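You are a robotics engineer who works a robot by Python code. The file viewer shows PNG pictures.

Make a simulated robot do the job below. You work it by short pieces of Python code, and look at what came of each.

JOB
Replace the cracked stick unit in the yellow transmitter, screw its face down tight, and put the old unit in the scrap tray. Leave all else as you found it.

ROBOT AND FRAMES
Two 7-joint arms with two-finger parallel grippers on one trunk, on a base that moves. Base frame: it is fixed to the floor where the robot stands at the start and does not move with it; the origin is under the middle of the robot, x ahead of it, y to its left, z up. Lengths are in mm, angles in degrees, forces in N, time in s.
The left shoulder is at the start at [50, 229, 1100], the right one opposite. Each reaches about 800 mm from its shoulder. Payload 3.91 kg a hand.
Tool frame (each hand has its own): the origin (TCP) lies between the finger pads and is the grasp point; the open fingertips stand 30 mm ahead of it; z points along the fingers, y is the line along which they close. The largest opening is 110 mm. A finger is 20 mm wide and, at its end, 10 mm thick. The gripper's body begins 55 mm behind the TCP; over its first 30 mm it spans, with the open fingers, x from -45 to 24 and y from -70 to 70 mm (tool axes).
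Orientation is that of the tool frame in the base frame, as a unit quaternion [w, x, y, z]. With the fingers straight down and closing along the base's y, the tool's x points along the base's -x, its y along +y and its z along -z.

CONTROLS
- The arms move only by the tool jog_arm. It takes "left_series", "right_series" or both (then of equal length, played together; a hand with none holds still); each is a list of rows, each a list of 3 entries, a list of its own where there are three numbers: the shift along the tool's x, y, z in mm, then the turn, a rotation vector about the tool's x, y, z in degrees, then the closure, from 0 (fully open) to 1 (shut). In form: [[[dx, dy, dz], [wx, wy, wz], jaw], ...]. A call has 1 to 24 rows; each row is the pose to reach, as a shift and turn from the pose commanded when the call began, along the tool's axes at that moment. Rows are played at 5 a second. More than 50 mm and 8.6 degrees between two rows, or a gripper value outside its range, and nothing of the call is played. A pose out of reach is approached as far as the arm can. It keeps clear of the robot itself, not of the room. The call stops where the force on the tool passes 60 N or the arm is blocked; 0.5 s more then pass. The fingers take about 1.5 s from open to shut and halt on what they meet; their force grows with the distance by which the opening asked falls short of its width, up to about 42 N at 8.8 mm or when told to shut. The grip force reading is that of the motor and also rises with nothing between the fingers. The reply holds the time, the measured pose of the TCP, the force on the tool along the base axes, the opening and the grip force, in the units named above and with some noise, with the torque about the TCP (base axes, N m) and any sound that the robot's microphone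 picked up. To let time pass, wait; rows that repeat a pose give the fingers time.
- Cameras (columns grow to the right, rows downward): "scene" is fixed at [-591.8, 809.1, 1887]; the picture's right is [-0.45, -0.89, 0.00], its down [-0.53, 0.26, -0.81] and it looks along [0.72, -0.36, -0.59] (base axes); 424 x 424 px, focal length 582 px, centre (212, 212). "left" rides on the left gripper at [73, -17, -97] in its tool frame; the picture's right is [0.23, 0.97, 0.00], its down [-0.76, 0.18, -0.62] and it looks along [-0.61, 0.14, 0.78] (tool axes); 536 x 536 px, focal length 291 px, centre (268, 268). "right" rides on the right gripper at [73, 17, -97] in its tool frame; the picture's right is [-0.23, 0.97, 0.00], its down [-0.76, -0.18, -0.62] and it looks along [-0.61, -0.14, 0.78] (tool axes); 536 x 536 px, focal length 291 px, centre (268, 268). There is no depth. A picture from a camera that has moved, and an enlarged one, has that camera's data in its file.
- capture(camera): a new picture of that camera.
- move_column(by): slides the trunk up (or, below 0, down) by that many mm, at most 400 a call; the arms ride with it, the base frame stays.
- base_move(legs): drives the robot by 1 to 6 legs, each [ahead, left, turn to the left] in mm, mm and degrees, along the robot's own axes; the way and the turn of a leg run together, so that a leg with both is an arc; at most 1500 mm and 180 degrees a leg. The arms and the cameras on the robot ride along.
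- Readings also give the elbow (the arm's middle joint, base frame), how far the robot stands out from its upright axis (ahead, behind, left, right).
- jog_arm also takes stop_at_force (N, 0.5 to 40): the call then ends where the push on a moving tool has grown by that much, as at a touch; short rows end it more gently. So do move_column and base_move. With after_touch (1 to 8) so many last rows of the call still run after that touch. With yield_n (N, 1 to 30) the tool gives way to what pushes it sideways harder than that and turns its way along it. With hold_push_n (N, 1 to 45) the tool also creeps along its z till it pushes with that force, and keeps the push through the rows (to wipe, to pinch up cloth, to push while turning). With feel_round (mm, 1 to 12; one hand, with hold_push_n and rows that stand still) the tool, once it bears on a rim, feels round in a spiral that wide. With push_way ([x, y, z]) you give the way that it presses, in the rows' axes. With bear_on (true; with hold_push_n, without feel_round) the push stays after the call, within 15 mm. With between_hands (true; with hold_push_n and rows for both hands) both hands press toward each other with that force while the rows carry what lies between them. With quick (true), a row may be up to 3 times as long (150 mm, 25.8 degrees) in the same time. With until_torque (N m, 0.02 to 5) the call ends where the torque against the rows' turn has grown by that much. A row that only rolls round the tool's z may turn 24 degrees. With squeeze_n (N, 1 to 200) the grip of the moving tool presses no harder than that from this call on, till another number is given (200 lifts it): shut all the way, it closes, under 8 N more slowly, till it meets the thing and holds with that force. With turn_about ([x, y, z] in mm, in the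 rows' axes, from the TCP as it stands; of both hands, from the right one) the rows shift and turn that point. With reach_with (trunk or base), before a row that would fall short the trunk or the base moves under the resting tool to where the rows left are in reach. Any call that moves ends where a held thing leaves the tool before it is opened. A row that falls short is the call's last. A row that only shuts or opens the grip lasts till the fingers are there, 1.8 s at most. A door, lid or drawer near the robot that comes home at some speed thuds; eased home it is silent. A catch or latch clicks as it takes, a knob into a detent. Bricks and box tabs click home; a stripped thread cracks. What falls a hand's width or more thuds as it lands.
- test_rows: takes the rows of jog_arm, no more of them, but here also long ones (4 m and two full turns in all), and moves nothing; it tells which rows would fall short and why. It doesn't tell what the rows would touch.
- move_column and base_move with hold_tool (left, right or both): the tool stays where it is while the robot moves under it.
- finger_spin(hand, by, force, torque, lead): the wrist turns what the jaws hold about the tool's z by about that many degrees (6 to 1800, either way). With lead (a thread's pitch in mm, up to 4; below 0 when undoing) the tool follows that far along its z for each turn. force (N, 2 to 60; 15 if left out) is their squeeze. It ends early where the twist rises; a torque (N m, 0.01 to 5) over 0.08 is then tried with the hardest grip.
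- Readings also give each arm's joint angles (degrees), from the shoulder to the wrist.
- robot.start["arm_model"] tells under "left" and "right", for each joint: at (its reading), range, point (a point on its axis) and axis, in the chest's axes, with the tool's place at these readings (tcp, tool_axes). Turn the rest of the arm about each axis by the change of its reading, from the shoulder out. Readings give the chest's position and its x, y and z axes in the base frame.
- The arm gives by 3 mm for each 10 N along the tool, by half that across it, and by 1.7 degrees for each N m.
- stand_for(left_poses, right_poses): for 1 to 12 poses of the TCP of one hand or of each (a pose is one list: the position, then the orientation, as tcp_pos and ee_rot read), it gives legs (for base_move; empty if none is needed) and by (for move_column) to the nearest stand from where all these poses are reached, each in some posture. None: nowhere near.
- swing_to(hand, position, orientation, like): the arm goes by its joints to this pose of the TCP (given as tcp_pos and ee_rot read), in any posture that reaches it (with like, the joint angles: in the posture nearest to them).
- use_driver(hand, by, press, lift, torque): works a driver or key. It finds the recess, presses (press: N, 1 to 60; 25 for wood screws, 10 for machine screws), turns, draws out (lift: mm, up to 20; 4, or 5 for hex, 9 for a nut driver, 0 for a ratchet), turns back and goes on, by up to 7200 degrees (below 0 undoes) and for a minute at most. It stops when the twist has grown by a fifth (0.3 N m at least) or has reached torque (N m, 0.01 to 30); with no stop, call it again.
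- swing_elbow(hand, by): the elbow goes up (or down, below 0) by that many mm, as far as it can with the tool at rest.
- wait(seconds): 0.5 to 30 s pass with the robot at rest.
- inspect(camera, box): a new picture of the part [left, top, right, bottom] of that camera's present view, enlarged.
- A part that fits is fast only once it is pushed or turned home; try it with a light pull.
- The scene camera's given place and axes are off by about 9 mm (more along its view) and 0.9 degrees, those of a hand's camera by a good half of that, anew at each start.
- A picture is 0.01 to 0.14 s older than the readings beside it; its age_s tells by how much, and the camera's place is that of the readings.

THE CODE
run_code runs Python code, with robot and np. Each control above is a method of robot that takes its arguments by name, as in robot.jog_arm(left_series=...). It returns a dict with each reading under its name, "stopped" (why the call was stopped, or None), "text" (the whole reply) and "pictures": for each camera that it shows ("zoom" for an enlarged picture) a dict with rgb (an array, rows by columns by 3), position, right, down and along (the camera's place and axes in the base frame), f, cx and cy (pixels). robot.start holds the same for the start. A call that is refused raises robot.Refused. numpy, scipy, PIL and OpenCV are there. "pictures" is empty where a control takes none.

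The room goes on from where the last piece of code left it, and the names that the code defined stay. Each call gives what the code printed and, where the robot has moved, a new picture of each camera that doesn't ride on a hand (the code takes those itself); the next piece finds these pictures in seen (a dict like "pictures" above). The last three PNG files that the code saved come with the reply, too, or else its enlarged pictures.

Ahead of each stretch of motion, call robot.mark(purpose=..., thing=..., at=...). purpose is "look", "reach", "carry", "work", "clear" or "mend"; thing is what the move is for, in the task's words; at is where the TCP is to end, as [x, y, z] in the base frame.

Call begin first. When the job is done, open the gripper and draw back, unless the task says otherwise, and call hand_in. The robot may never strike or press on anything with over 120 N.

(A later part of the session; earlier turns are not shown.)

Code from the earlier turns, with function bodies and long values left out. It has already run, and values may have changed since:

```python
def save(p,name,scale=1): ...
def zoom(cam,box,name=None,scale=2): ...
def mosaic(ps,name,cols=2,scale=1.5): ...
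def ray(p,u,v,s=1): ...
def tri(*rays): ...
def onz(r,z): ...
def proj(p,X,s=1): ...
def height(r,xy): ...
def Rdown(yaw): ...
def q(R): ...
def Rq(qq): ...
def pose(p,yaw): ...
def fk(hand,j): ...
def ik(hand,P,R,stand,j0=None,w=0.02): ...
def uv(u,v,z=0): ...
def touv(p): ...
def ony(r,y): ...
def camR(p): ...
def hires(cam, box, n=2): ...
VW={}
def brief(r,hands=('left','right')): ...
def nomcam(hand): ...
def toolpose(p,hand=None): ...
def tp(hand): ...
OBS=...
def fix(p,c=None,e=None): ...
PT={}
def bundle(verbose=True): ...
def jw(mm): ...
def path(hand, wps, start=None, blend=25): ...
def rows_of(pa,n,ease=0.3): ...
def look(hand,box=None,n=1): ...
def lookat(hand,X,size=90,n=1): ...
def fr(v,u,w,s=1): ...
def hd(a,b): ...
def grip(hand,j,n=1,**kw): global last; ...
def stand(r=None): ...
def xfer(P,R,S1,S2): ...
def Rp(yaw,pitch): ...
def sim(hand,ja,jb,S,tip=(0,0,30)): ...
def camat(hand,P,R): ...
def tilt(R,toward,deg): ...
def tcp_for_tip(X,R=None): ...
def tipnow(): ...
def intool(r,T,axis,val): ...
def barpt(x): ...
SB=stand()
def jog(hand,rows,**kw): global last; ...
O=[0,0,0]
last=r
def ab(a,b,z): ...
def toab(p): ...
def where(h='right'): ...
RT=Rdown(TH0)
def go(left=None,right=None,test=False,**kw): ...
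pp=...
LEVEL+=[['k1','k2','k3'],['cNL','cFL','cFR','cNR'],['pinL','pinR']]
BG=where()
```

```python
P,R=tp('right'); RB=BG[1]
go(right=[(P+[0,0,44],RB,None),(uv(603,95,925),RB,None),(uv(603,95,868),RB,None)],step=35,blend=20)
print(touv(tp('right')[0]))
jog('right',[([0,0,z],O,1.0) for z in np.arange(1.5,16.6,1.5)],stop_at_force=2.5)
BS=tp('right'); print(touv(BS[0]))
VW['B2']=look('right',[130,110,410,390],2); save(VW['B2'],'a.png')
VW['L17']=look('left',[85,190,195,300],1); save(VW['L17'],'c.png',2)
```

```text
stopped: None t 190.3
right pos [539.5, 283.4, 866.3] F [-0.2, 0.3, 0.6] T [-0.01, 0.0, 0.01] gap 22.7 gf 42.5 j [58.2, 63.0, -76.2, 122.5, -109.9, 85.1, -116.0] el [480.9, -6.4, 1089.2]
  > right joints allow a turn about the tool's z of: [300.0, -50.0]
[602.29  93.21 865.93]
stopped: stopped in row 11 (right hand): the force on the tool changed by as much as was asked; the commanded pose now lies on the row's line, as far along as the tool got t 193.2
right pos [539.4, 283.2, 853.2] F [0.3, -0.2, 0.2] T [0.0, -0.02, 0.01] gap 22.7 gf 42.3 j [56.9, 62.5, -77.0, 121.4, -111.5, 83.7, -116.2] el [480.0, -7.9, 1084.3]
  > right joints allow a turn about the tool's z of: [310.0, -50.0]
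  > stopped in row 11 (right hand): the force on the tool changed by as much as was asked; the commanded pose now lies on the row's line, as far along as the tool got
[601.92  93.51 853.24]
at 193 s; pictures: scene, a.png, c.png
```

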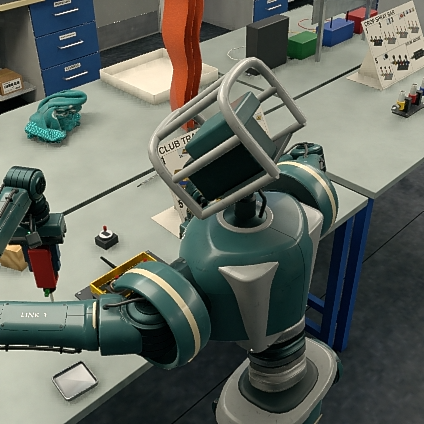

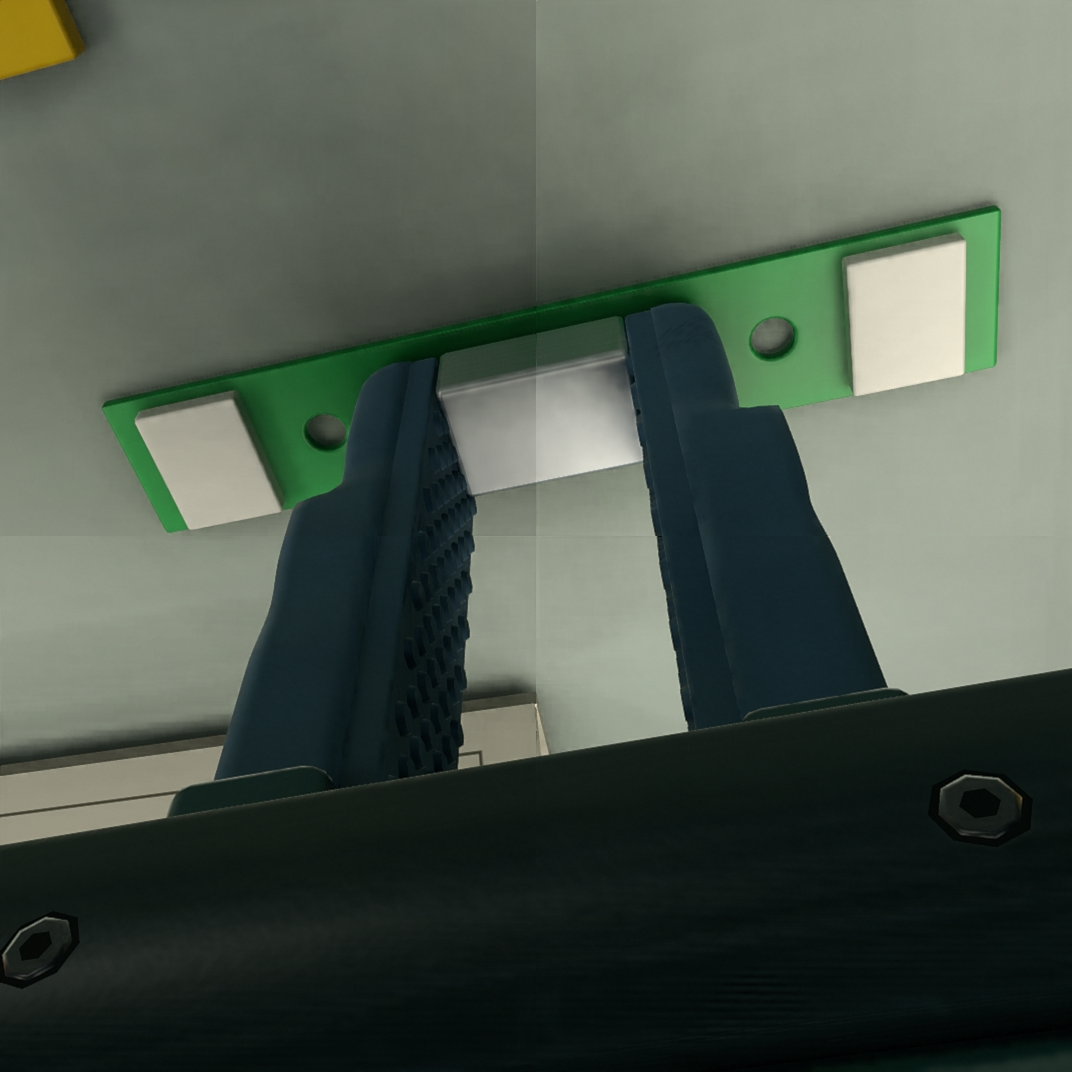

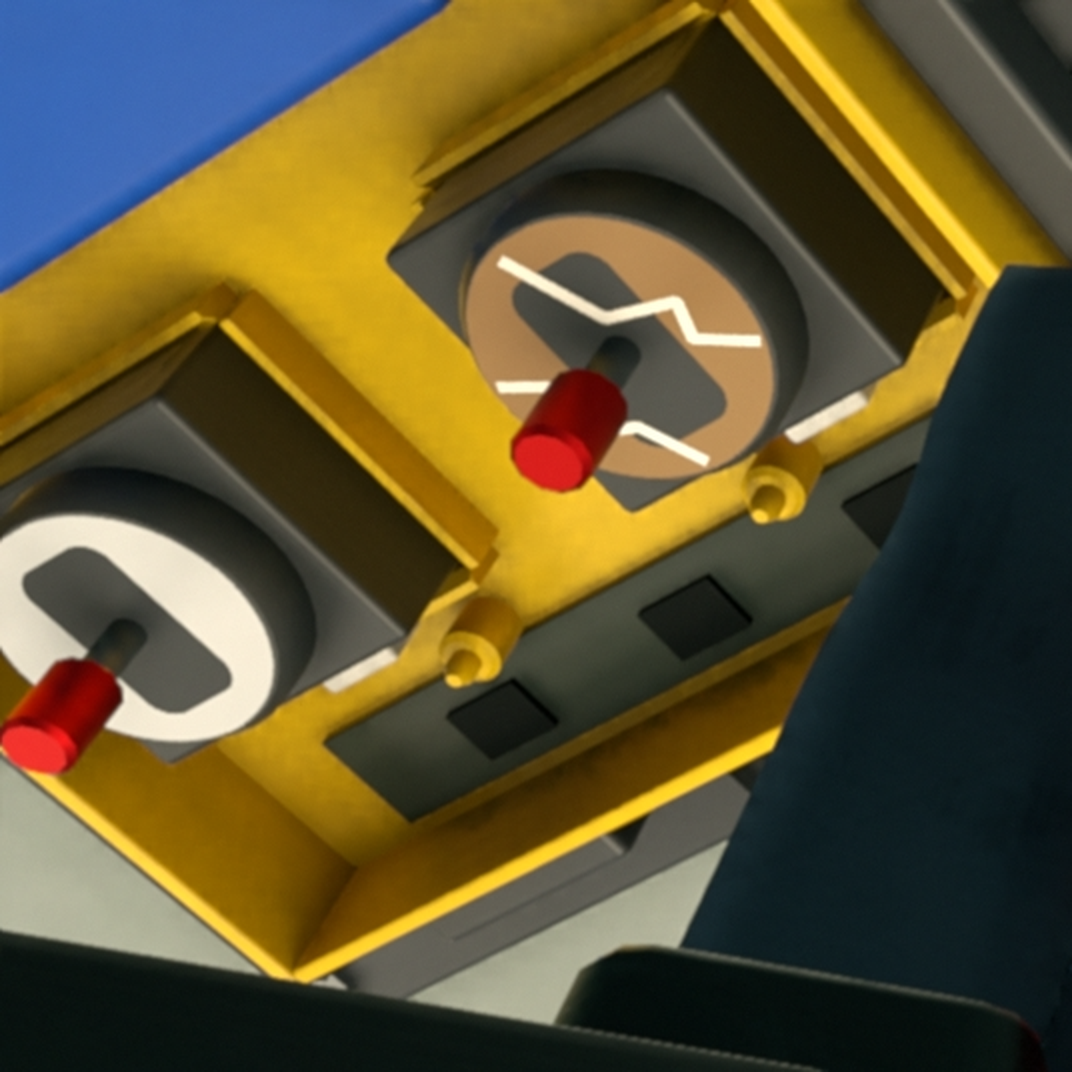

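```python
robot.mark(purpose='clear',thing='green bridge board',at=(BS[0]+[0,0,40]).tolist())
grip('right',jw(36))
VW['B3']=look('right',[130,110,410,390],2)
robot.mark(purpose='reach',thing='cracked stick unit',at=ab(11.7,45.5,874).tolist())
go(right=[(BS[0]+[0,0,70],None,jw(42)),(ab(0,-70,948),RT,jw(55)),(ab(11.7,45.5,948),RT,jw(55)),(ab(11.7,45.5,900),RT,jw(55))],blend=16)
where()
VW['U0']=look('right',[130,70,410,350],2); save(VW['U0'],'a.png')
```

```text
stopped: None t 193.7
right pos [539.5, 283.3, 853.0] F [0.0, 0.1, 0.0] T [-0.01, -0.02, -0.03] gap 35.5 gf 0.1 j [56.9, 62.5, -77.0, 121.3, -111.5, 83.7, -116.2] el [480.0, -7.9, 1084.3]
  > left_mean force: [-0.22, -0.13, -3.07]
  > right_mean force: [-0.09, 0.13, -0.07]
  > right joints allow a turn about the tool's z of: [310.0, -50.0]
stopped: None t 197.0
right pos [498.4, 538.8, 901.2] F [-0.2, 0.6, -0.5] T [0.01, 0.0, 0.01] gap 55.7 gf 0.0 j [69.8, 15.0, -79.7, 94.5, -109.1, 95.8, -97.6] el [537.2, 242.4, 1067.8]
  > right joints allow a turn about the tool's z of: [280.0, -70.0]
right ab [ 14.24  45.12 901.84] rot [ 0.32  0.15 -0.14]
at 197 s; pictures: scene, a.png
```

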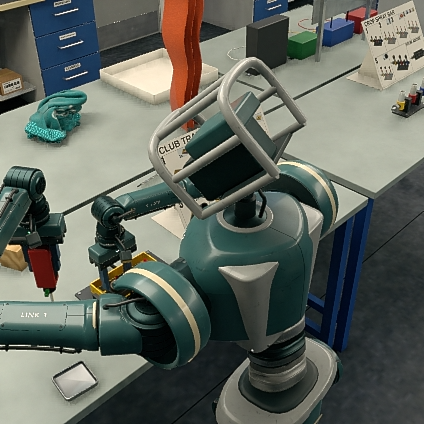

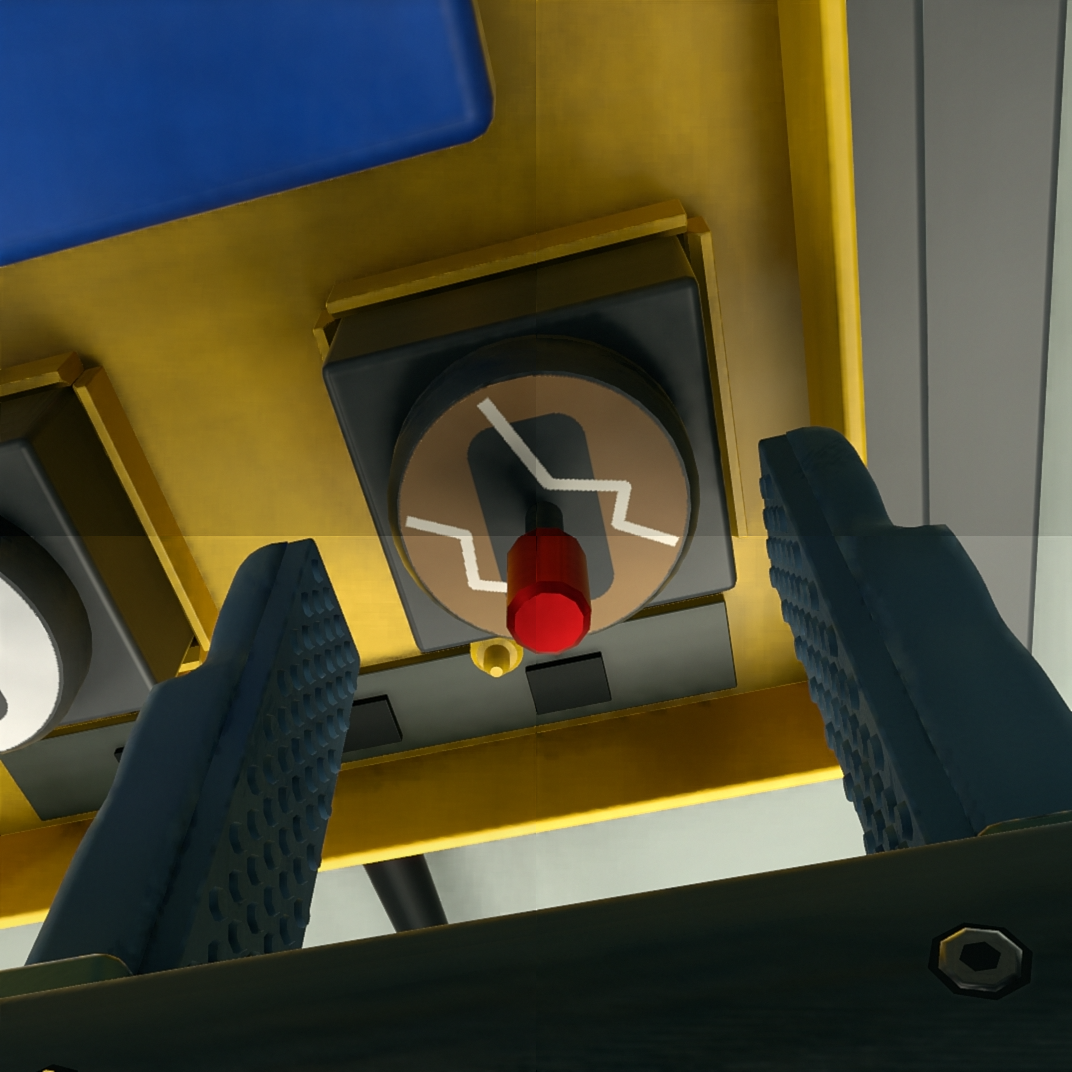

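```python
print([toab(onz(fr('U0',*px),857)) for px in ((325,368),(697,278),(735,587),(420,651))])
r=go(right=[(ab(12,45.3,875),RT,jw(55))],step=8,stop_at_force=6)
P,R=where()
if r['stopped'] is None:
    dy=45.2-toab(P)[1]
    jog('right',[([0,dy,0],O,1.0),([0,dy,0],O,1.0),([0,dy,0],O,1.0)])
    UG=where(); VW['U1']=look('right',[130,110,410,390],2)
    robot.mark(purpose='carry',thing='cracked stick unit',at=uv(508,-232,868).tolist())
    jog('right',[([0,0,-z],O,1.0) for z in (2,4,7,10,14,18)],stop_at_force=25)
    where(); VW['U2']=look('right',[130,110,410,390],2)
    mosaic([VW['U1'],VW['U2']],'a.png',2,0.8)
```

```text
[array([-11.46,  21.7 , 857.  ]), array([-11.24,  70.23, 857.  ]), array([ 33.48,  69.71, 857.  ]), array([ 33.19,  21.1 , 857.  ])]
stopped: None t 198.6
right pos [494.4, 539.7, 875.0] F [0.6, -0.1, -0.2] T [0.0, -0.03, 0.0] gap 55.7 gf 0.1 j [67.7, 14.6, -82.0, 93.6, -111.7, 93.3, -97.6] el [532.0, 239.9, 1056.9]
  > right joints allow a turn about the tool's z of: [280.0, -70.0]
right ab [ 11.12  45.11 875.3 ] rot [-0.   -0.23 -0.09]
stopped: None t 199.6
right pos [494.5, 539.7, 875.0] F [-1.1, 0.5, 1.5] T [0.01, -0.04, 0.02] gap 48.9 gf 41.9 j [67.8, 14.6, -82.0, 93.5, -111.6, 93.3, -97.6] el [532.0, 239.9, 1056.9]
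  > left_mean force: [0.07, 0.59, -2.58]
  > right_mean force: [-0.07, 0.02, 0.33]
  > right joints allow a turn about the tool's z of: [280.0, -70.0]
right ab [ 11.19  45.06 875.29] rot [-0.02 -0.22 -0.09]
stopped: None t 201.3
right pos [495.2, 539.1, 892.7] F [-0.9, -0.1, -0.1] T [0.02, -0.01, 0.0] gap 48.9 gf 41.1 j [69.3, 14.7, -80.9, 94.6, -110.0, 95.0, -97.0] el [537.7, 242.6, 1060.6]
  > right joints allow a turn about the tool's z of: [280.0, -70.0]
right ab [ 11.44  46.61 892.74] rot [-0.05 -0.19 -0.16]
at 201 s; pictures: scene, a.png
```

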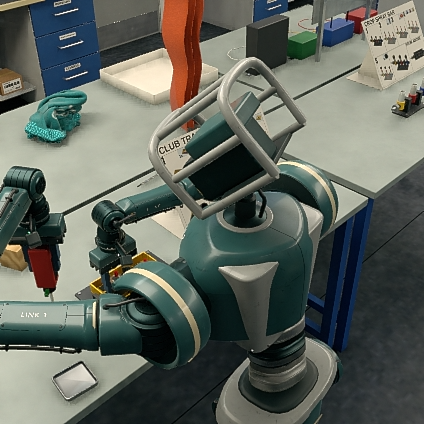

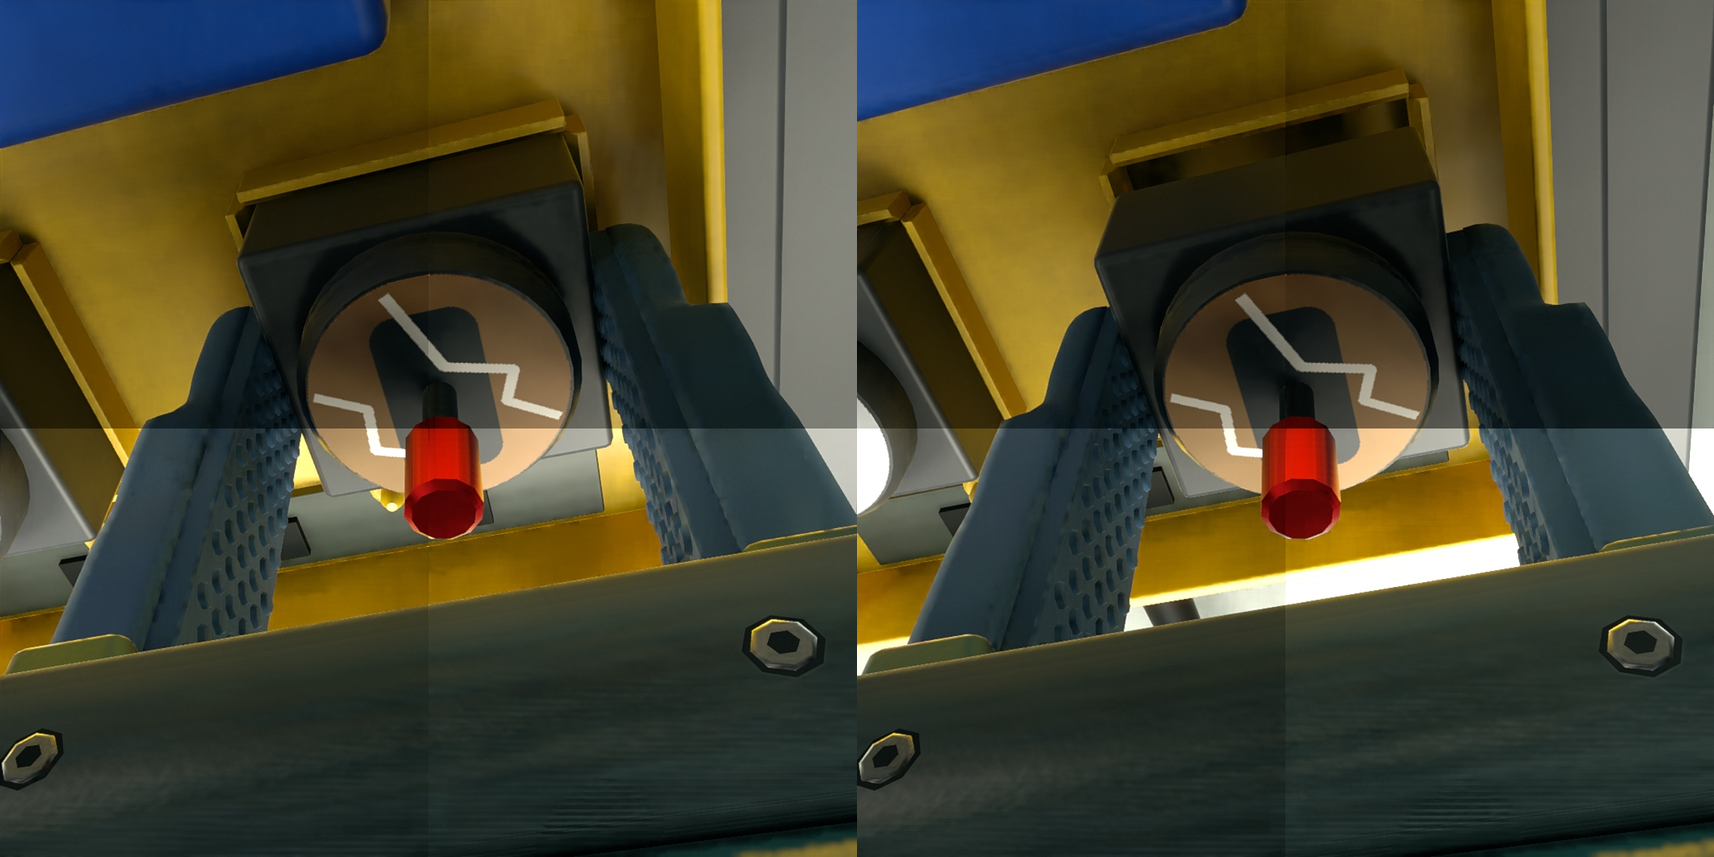

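```python
P,R=tp('right'); RS=Rdown(-15)
go(right=[(P+[0,0,66],None,None),(uv(580,60,955),Rdown(8),None),(uv(507,-230,935),RS,None),(uv(507,-230,905),RS,None)],step=42,blend=18)
print(touv(tp('right')[0]))
save(look('right'),'a.png',1.5)
VW['L18']=look('left',[95,170,205,280],1); save(VW['L18'],'c.png',2)
```

```text
stopped: None t 206.4
right pos [555.1, -54.9, 902.7] F [-0.2, -0.1, -1.3] T [0.01, 0.02, -0.01] gap 48.9 gf 42.2 j [59.3, 111.7, -84.2, 107.2, -85.7, 65.1, -146.5] el [294.0, -122.7, 1216.0]
  > right joints allow a turn about the tool's z of: [320.0, -20.0]
[ 506.79 -230.52  903.79]
at 206 s; pictures: scene, a.png, c.png
```

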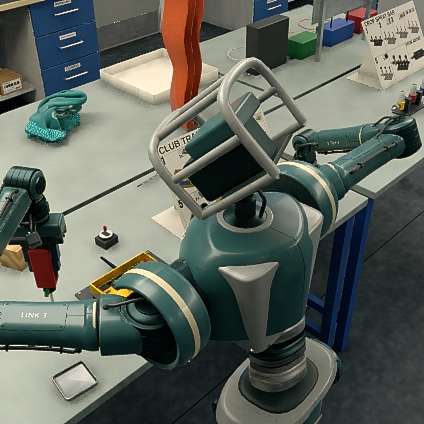

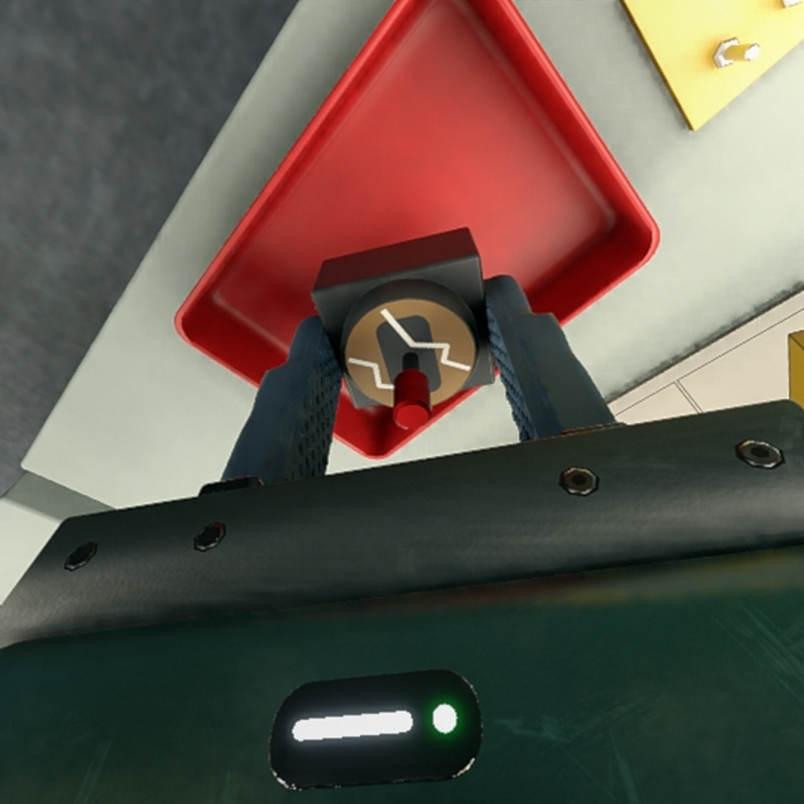

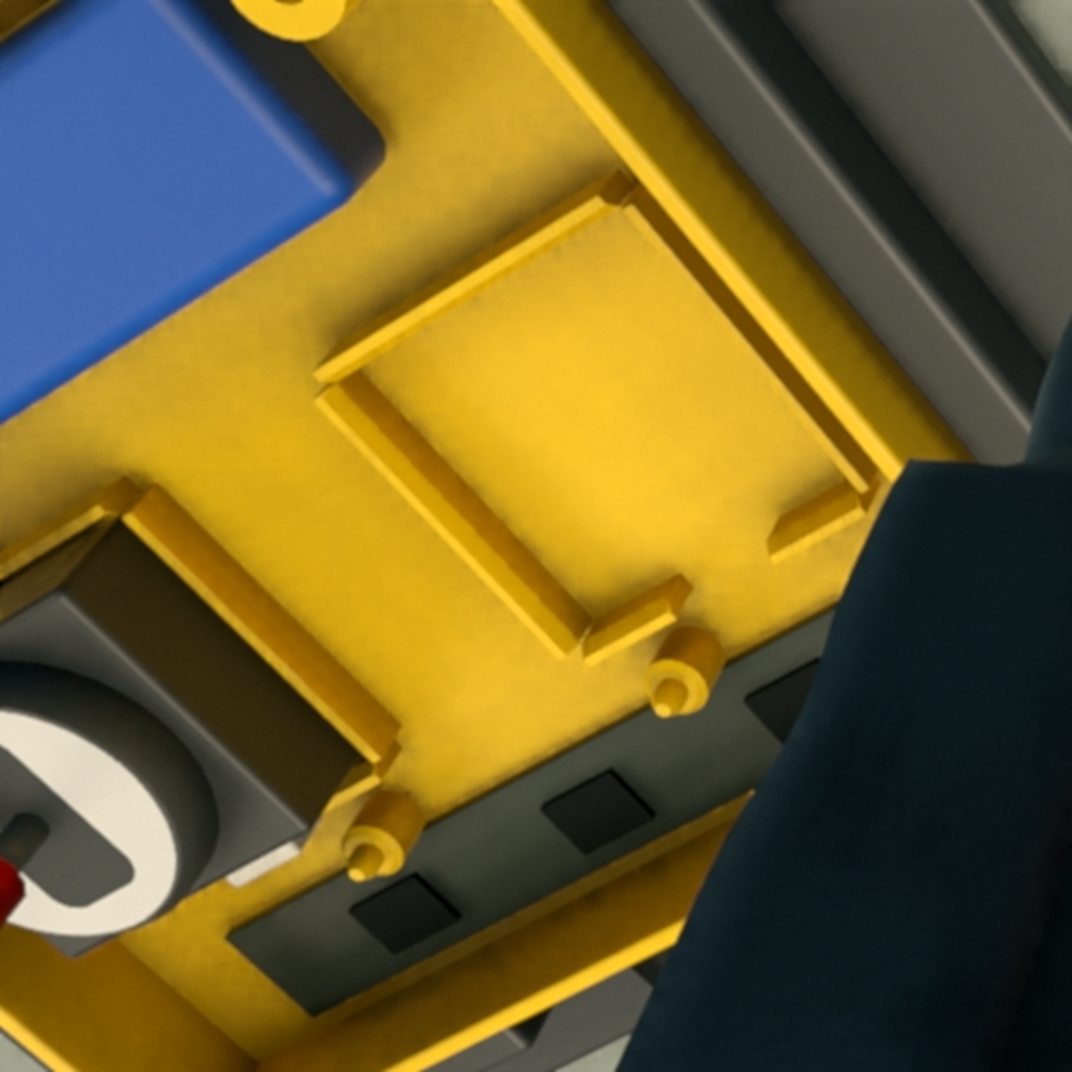

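```python
p=look('right')
print([touv(onz(fr(p,*px,1.5),848)) for px in ((172,322),(375,462),(665,240))])
go(right=[(uv(507,-230,875),RS,None)],step=15,quiet=True)
jog('right',[([0,0,z],O,1.0) for z in np.arange(2,14.1,2)],stop_at_force=3)
US=tp('right'); print(touv(US[0]))
sp=[onz(fr('L2',*px),846) for px in ((622,815),(505,890),(706,925),(592,993))]
SPC=np.mean(sp,0); SPY=np.mean([hd(sp[0],sp[2]),hd(sp[1],sp[3]),hd(sp[1],sp[0])-90,hd(sp[3],sp[2])-90]); print(SPC,touv(SPC),SPY)
if last['stopped']:
    robot.mark(purpose='clear',thing='cracked stick unit',at=(US[0]+[0,0,60]).tolist())
    grip('right',jw(64))
save(look('right'),'a.png',1.5)
j,e,el=ik('right',[SPC[0],SPC[1],864],Rdown(SPY),SB,[68,15,-80,60,-110,90,-130]); print(j,e,touv(el))
```

```text
[array([ 447.07, -304.25,  848.  ]), array([ 558.36, -309.79,  848.  ]), array([ 559.9, -155.2,  848. ])]
stopped: stopped in row 6 (right hand): the force on the tool changed by as much as was asked; the commanded pose now lies on the row's line, as far along as the tool got t 209.1
right pos [557.2, -52.9, 867.8] F [-0.7, 0.5, 0.8] T [0.01, -0.01, 0.01] gap 48.9 gf 41.9 j [57.2, 108.6, -88.0, 105.1, -87.3, 59.2, -145.5] el [306.2, -120.5, 1212.2]
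  > right joints allow a turn about the tool's z of: [310.0, -20.0]
  > stopped in row 6 (right hand): the force on the tool changed by as much as was asked; the commanded pose now lies on the row's line, as far along as the tool got
[ 508.88 -230.13  868.2 ]
[722.5  497.36 846.  ] [845.06 235.04 846.  ] 23.81297003368609
stopped: None t 209.6
right pos [557.2, -52.8, 867.8] F [-0.1, -0.3, -0.2] T [-0.01, 0.01, 0.02] gap 64.1 gf 0.0 j [57.2, 108.5, -88.0, 105.1, -87.4, 59.2, -145.4] el [306.2, -120.5, 1212.2]
  > left_mean force: [-0.19, -0.22, -3.26]
  > right_mean force: [-0.05, -0.07, 0.37]
  > right joints allow a turn about the tool's z of: [310.0, -20.0]
[  73.55   11.18  -76.96   43.66 -108.12   84.92 -148.68] 0.008220808049307235 [ 592.99   74.53 1086.83]
at 210 s; pictures: scene, a.png
```

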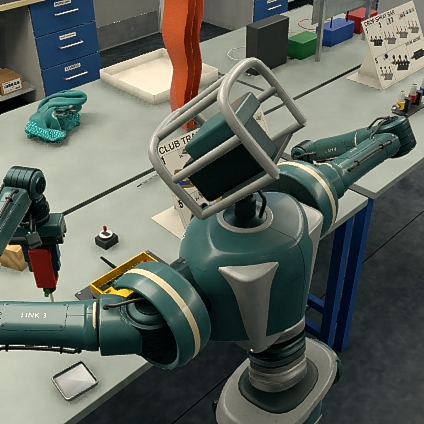

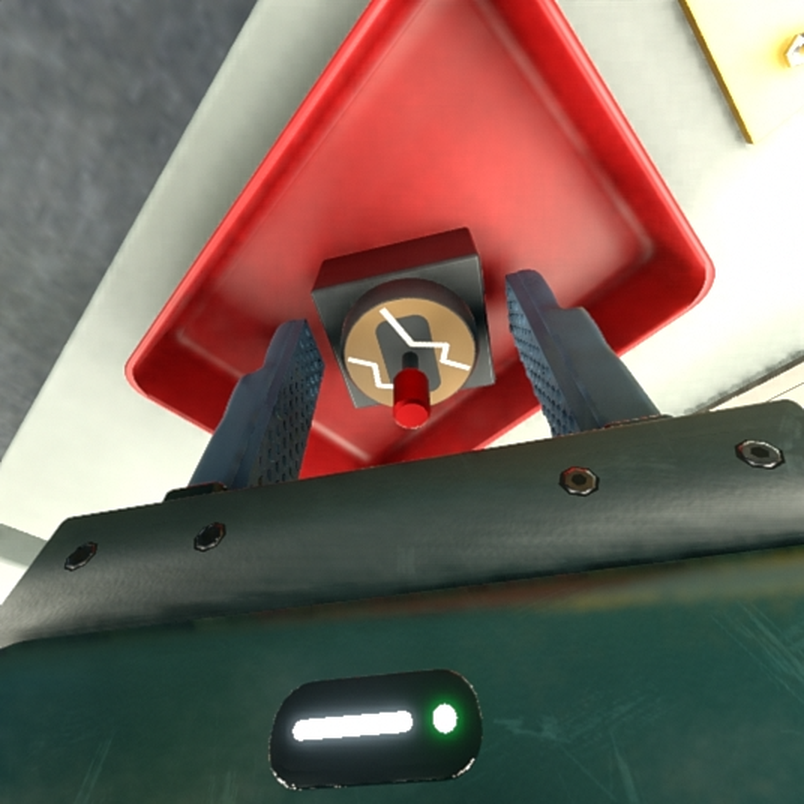

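```python
RN=Rdown(SPY)
robot.mark(purpose='reach',thing='new stick unit',at=[float(SPC[0]),float(SPC[1]),864.])
go(right=[(US[0]+[0,0,72],None,None),(uv(575,40,952),Rdown(5),None),(uv(660,235,952),Rdown(18),None),([SPC[0],SPC[1],940],RN,None),([SPC[0],SPC[1],900],RN,jw(64))],step=45,blend=20)
P,R=tp('right'); print(P)
VW['N0']=look('right',[130,70,410,350],2); save(VW['N0'],'a.png')
```

```text
stopped: None t 214.7
right pos [726.7, 496.1, 910.6] F [0.7, -2.8, 15.5] T [-0.61, -0.05, -0.01] gap 64.1 gf 0.8 j [77.9, 12.5, -76.4, 46.4, -106.8, 89.7, -147.3] el [542.5, 258.1, 1110.7]
  > right joints allow a turn about the tool's z of: [330.0, -20.0]
[725.76 496.5  910.99]
at 215 s; pictures: scene, a.png
```

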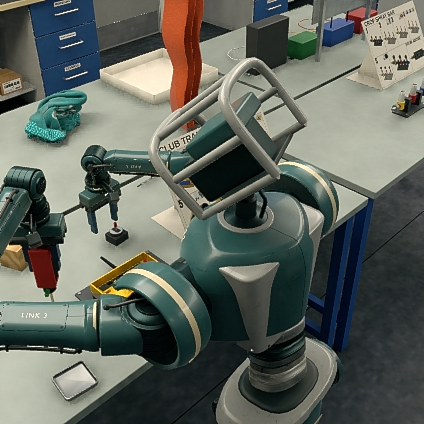

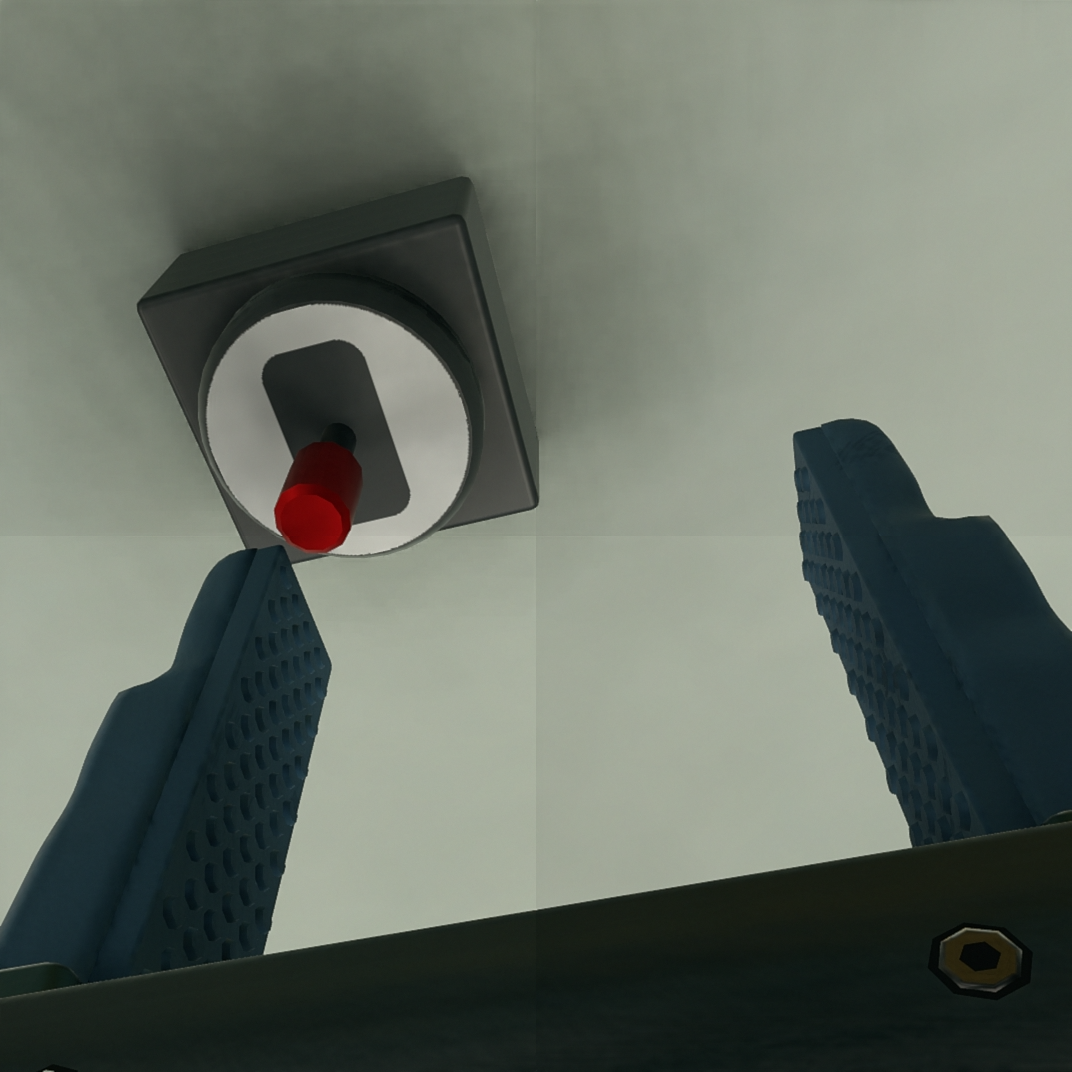

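```python
P,R=tp('right'); print(P,touv(P),np.degrees((R*RN.inv()).as_rotvec()))
VW['N1']=look('right',[130,70,410,350],2)
print(VW['N0']['position'],VW['N1']['position'],VW['N0']['age_s'])
z1=zoom('scene',[70,180,160,270]); z2=zoom('scene',[70,120,220,270])
mosaic([z1,z2,look('right'),look('left')],'a.png'); save(VW['N1'],'b.png')
sp=[onz(fr('N0',*px),846) for px in ((460,217),(138,305),(536,505))]; print([touv(s) for s in sp])
print(touv(onz(fr('N0',312,521),881)))
```

```text
[725.76 496.5  910.99] [847.87 233.17 910.99] [-0.43 -0.53 -0.25]
[ 651.1  483.7 1007.4] [ 651.1  483.7 1007.4] 0.036
[array([813.84, 225.8 , 846.  ]), array([818.41, 178.07, 846.  ]), array([857.58, 229.86, 846.  ])]
[838.53 203.68 881.  ]
at 215 s; pictures: a.png, b.png
```

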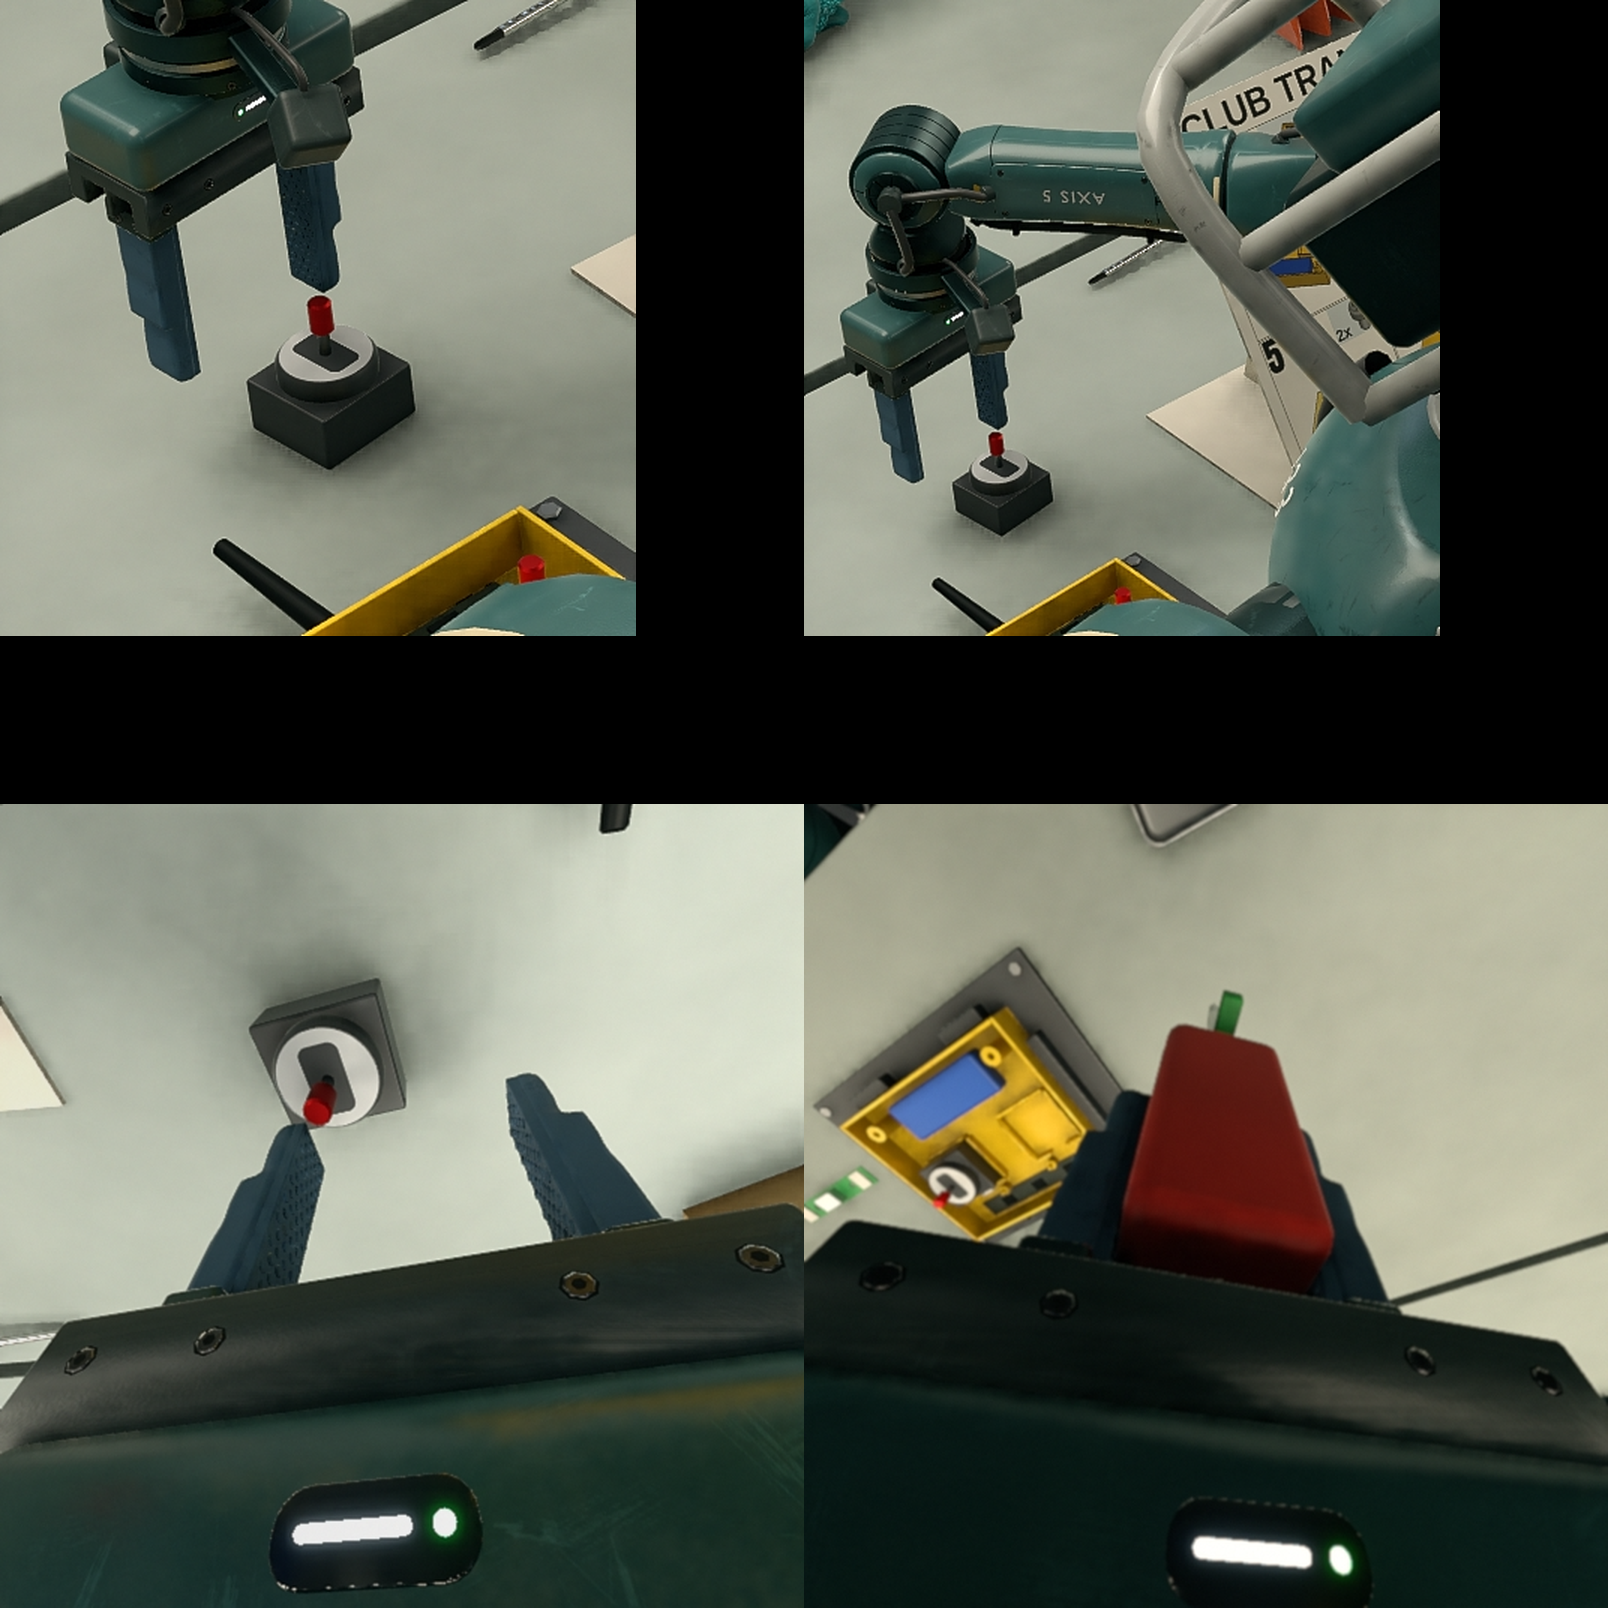

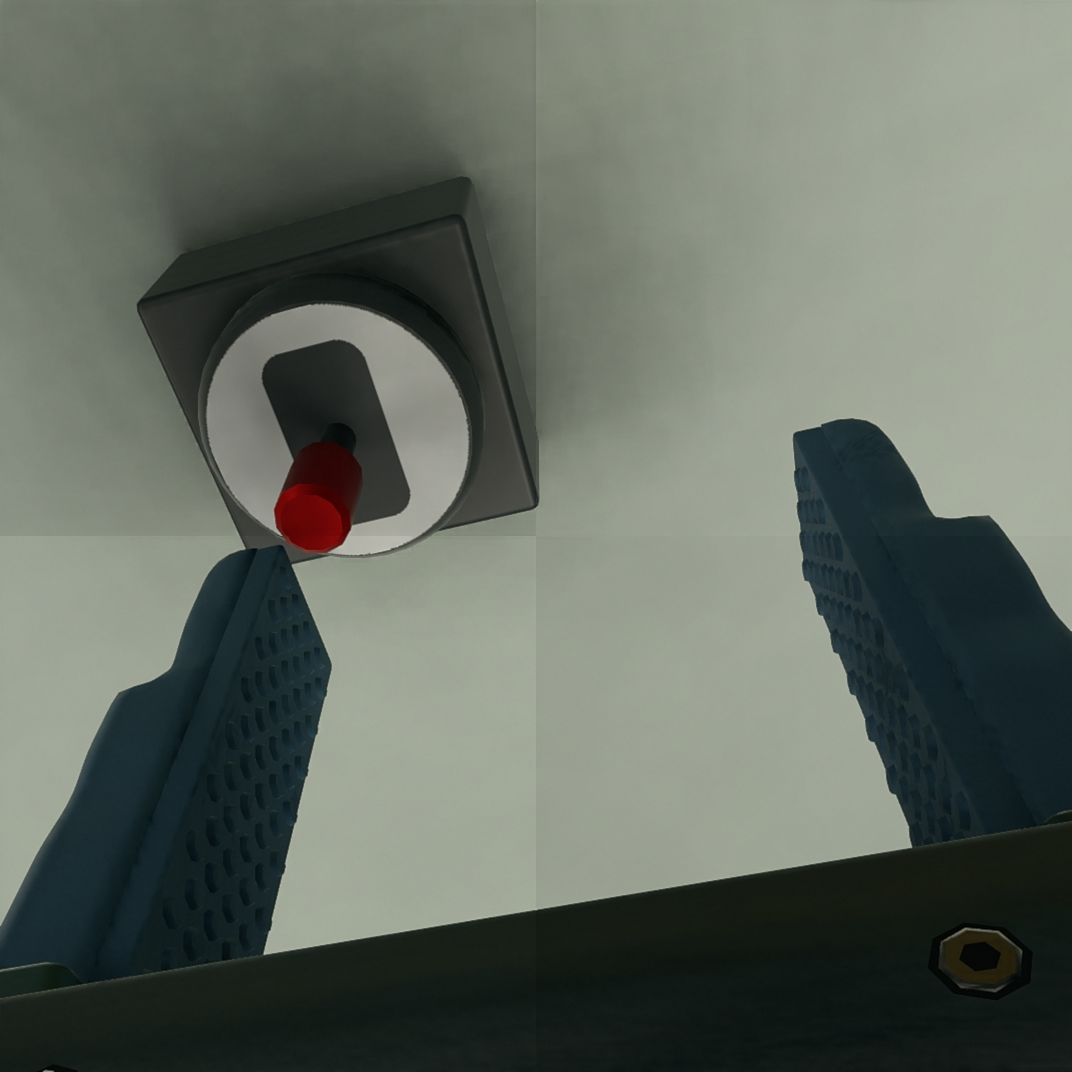

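```python
robot.mark(purpose='mend',thing='new stick unit',at=(P+[0,0,12]).tolist())
jog('right',[([0,0,-z],O,jw(64)) for z in (8,17,23)])
P,R=tp('right'); print(P)
VW['N2']=look('right',[100,70,380,350],2); save(VW['N2'],'a.png')
```

```text
stopped: None t 215.9
right pos [724.6, 495.9, 925.1] F [0.5, 0.9, 1.1] T [0.0, -0.01, -0.01] gap 63.9 gf 0.1 j [78.9, 13.4, -75.8, 48.3, -105.8, 91.1, -146.6] el [545.2, 254.6, 1111.8]
  > right joints allow a turn about the tool's z of: [330.0, -20.0]
[724.59 496.71 923.99]
at 216 s; pictures: scene, a.png
```

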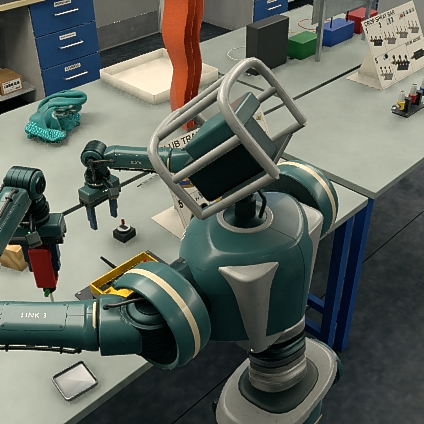

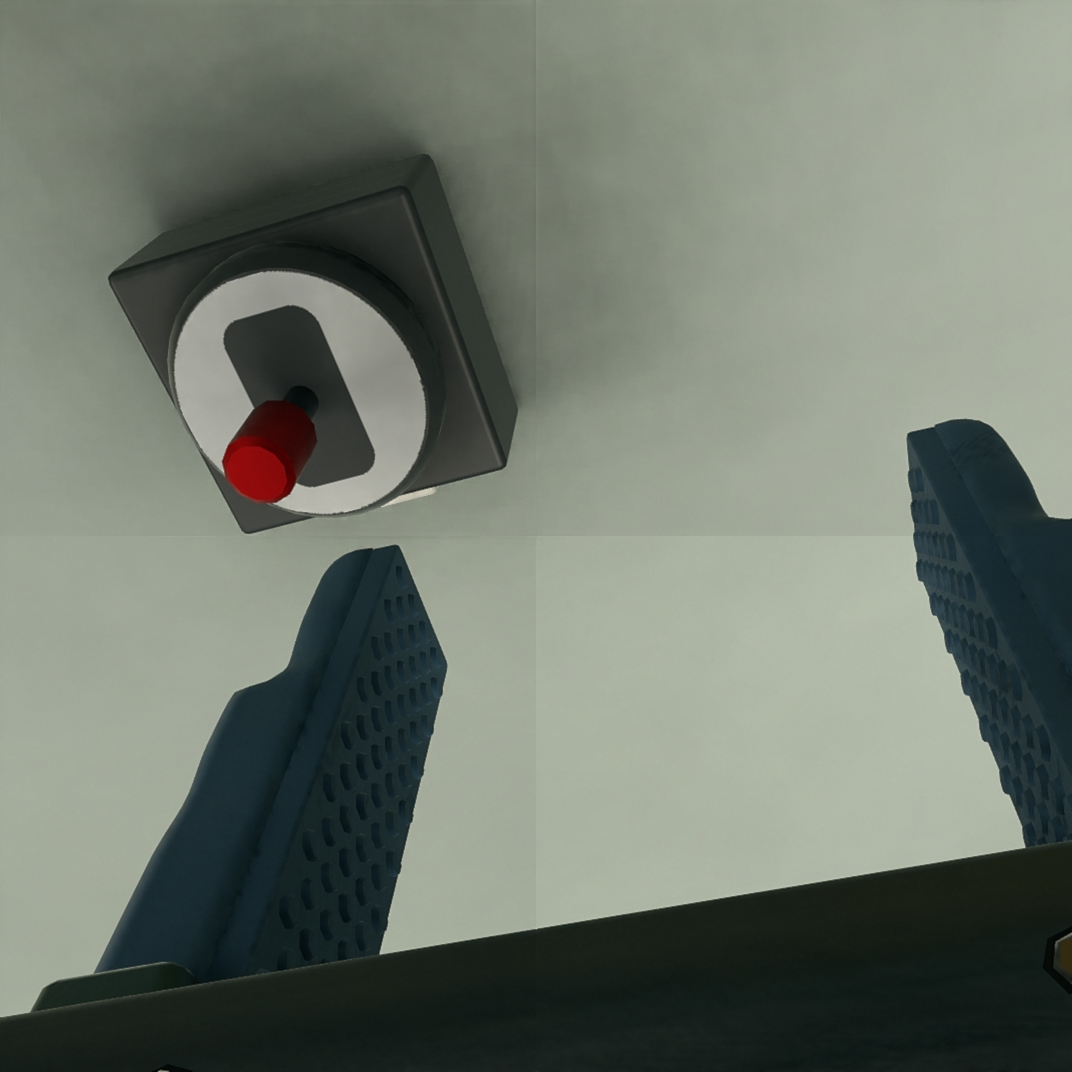

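```python
sp=[onz(fr('N2',*px),846) for px in ((404,188),(109,277),(506,466),(244,533))]
SPC=np.mean(sp,0); SPY=np.mean([hd(sp[0],sp[2]),hd(sp[1],sp[3]),hd(sp[1],sp[0])-90,hd(sp[3],sp[2])-90]); print(SPC,touv(SPC),SPY, touv(onz(fr('N2',258,474),881)))
r=robot.wait(seconds=1); brief(r,['right'])
VW['N3']=look('right',[100,70,380,350],2); save(VW['N3'],'a.png')
p=look('right'); save(p,'b.png',1.5)
j,e,el=ik('right',[SPC[0],SPC[1],864],Rdown(SPY),SB,last['right_joint angles']); print(j,e,touv(el))
z2=zoom('scene',[130,120,230,220]); z2['hand']='scene'; save(z2,'c.png',2)
```

```text
[728.13 441.97 846.  ] [832.36 180.83 846.  ] 25.09564178827523 [832.99 180.28 881.  ]
stopped: None t 216.9
right pos [724.5, 495.7, 924.9] F [0.5, 0.3, -0.3] T [0.0, -0.01, 0.0] gap 63.9 gf 0.1 j [78.9, 13.5, -75.8, 48.3, -105.8, 91.1, -146.5] el [545.2, 253.9, 1112.5]
  > left_mean force: [0.17, -0.12, -2.67]
  > right_mean force: [0.1, 0.0, -0.07]
[  72.05   22.12  -77.04   55.78 -107.06   85.55 -148.97] 0.002675647762102737 [ 582.77   15.82 1083.22]
at 217 s; pictures: scene, a.png, b.png, c.png
```

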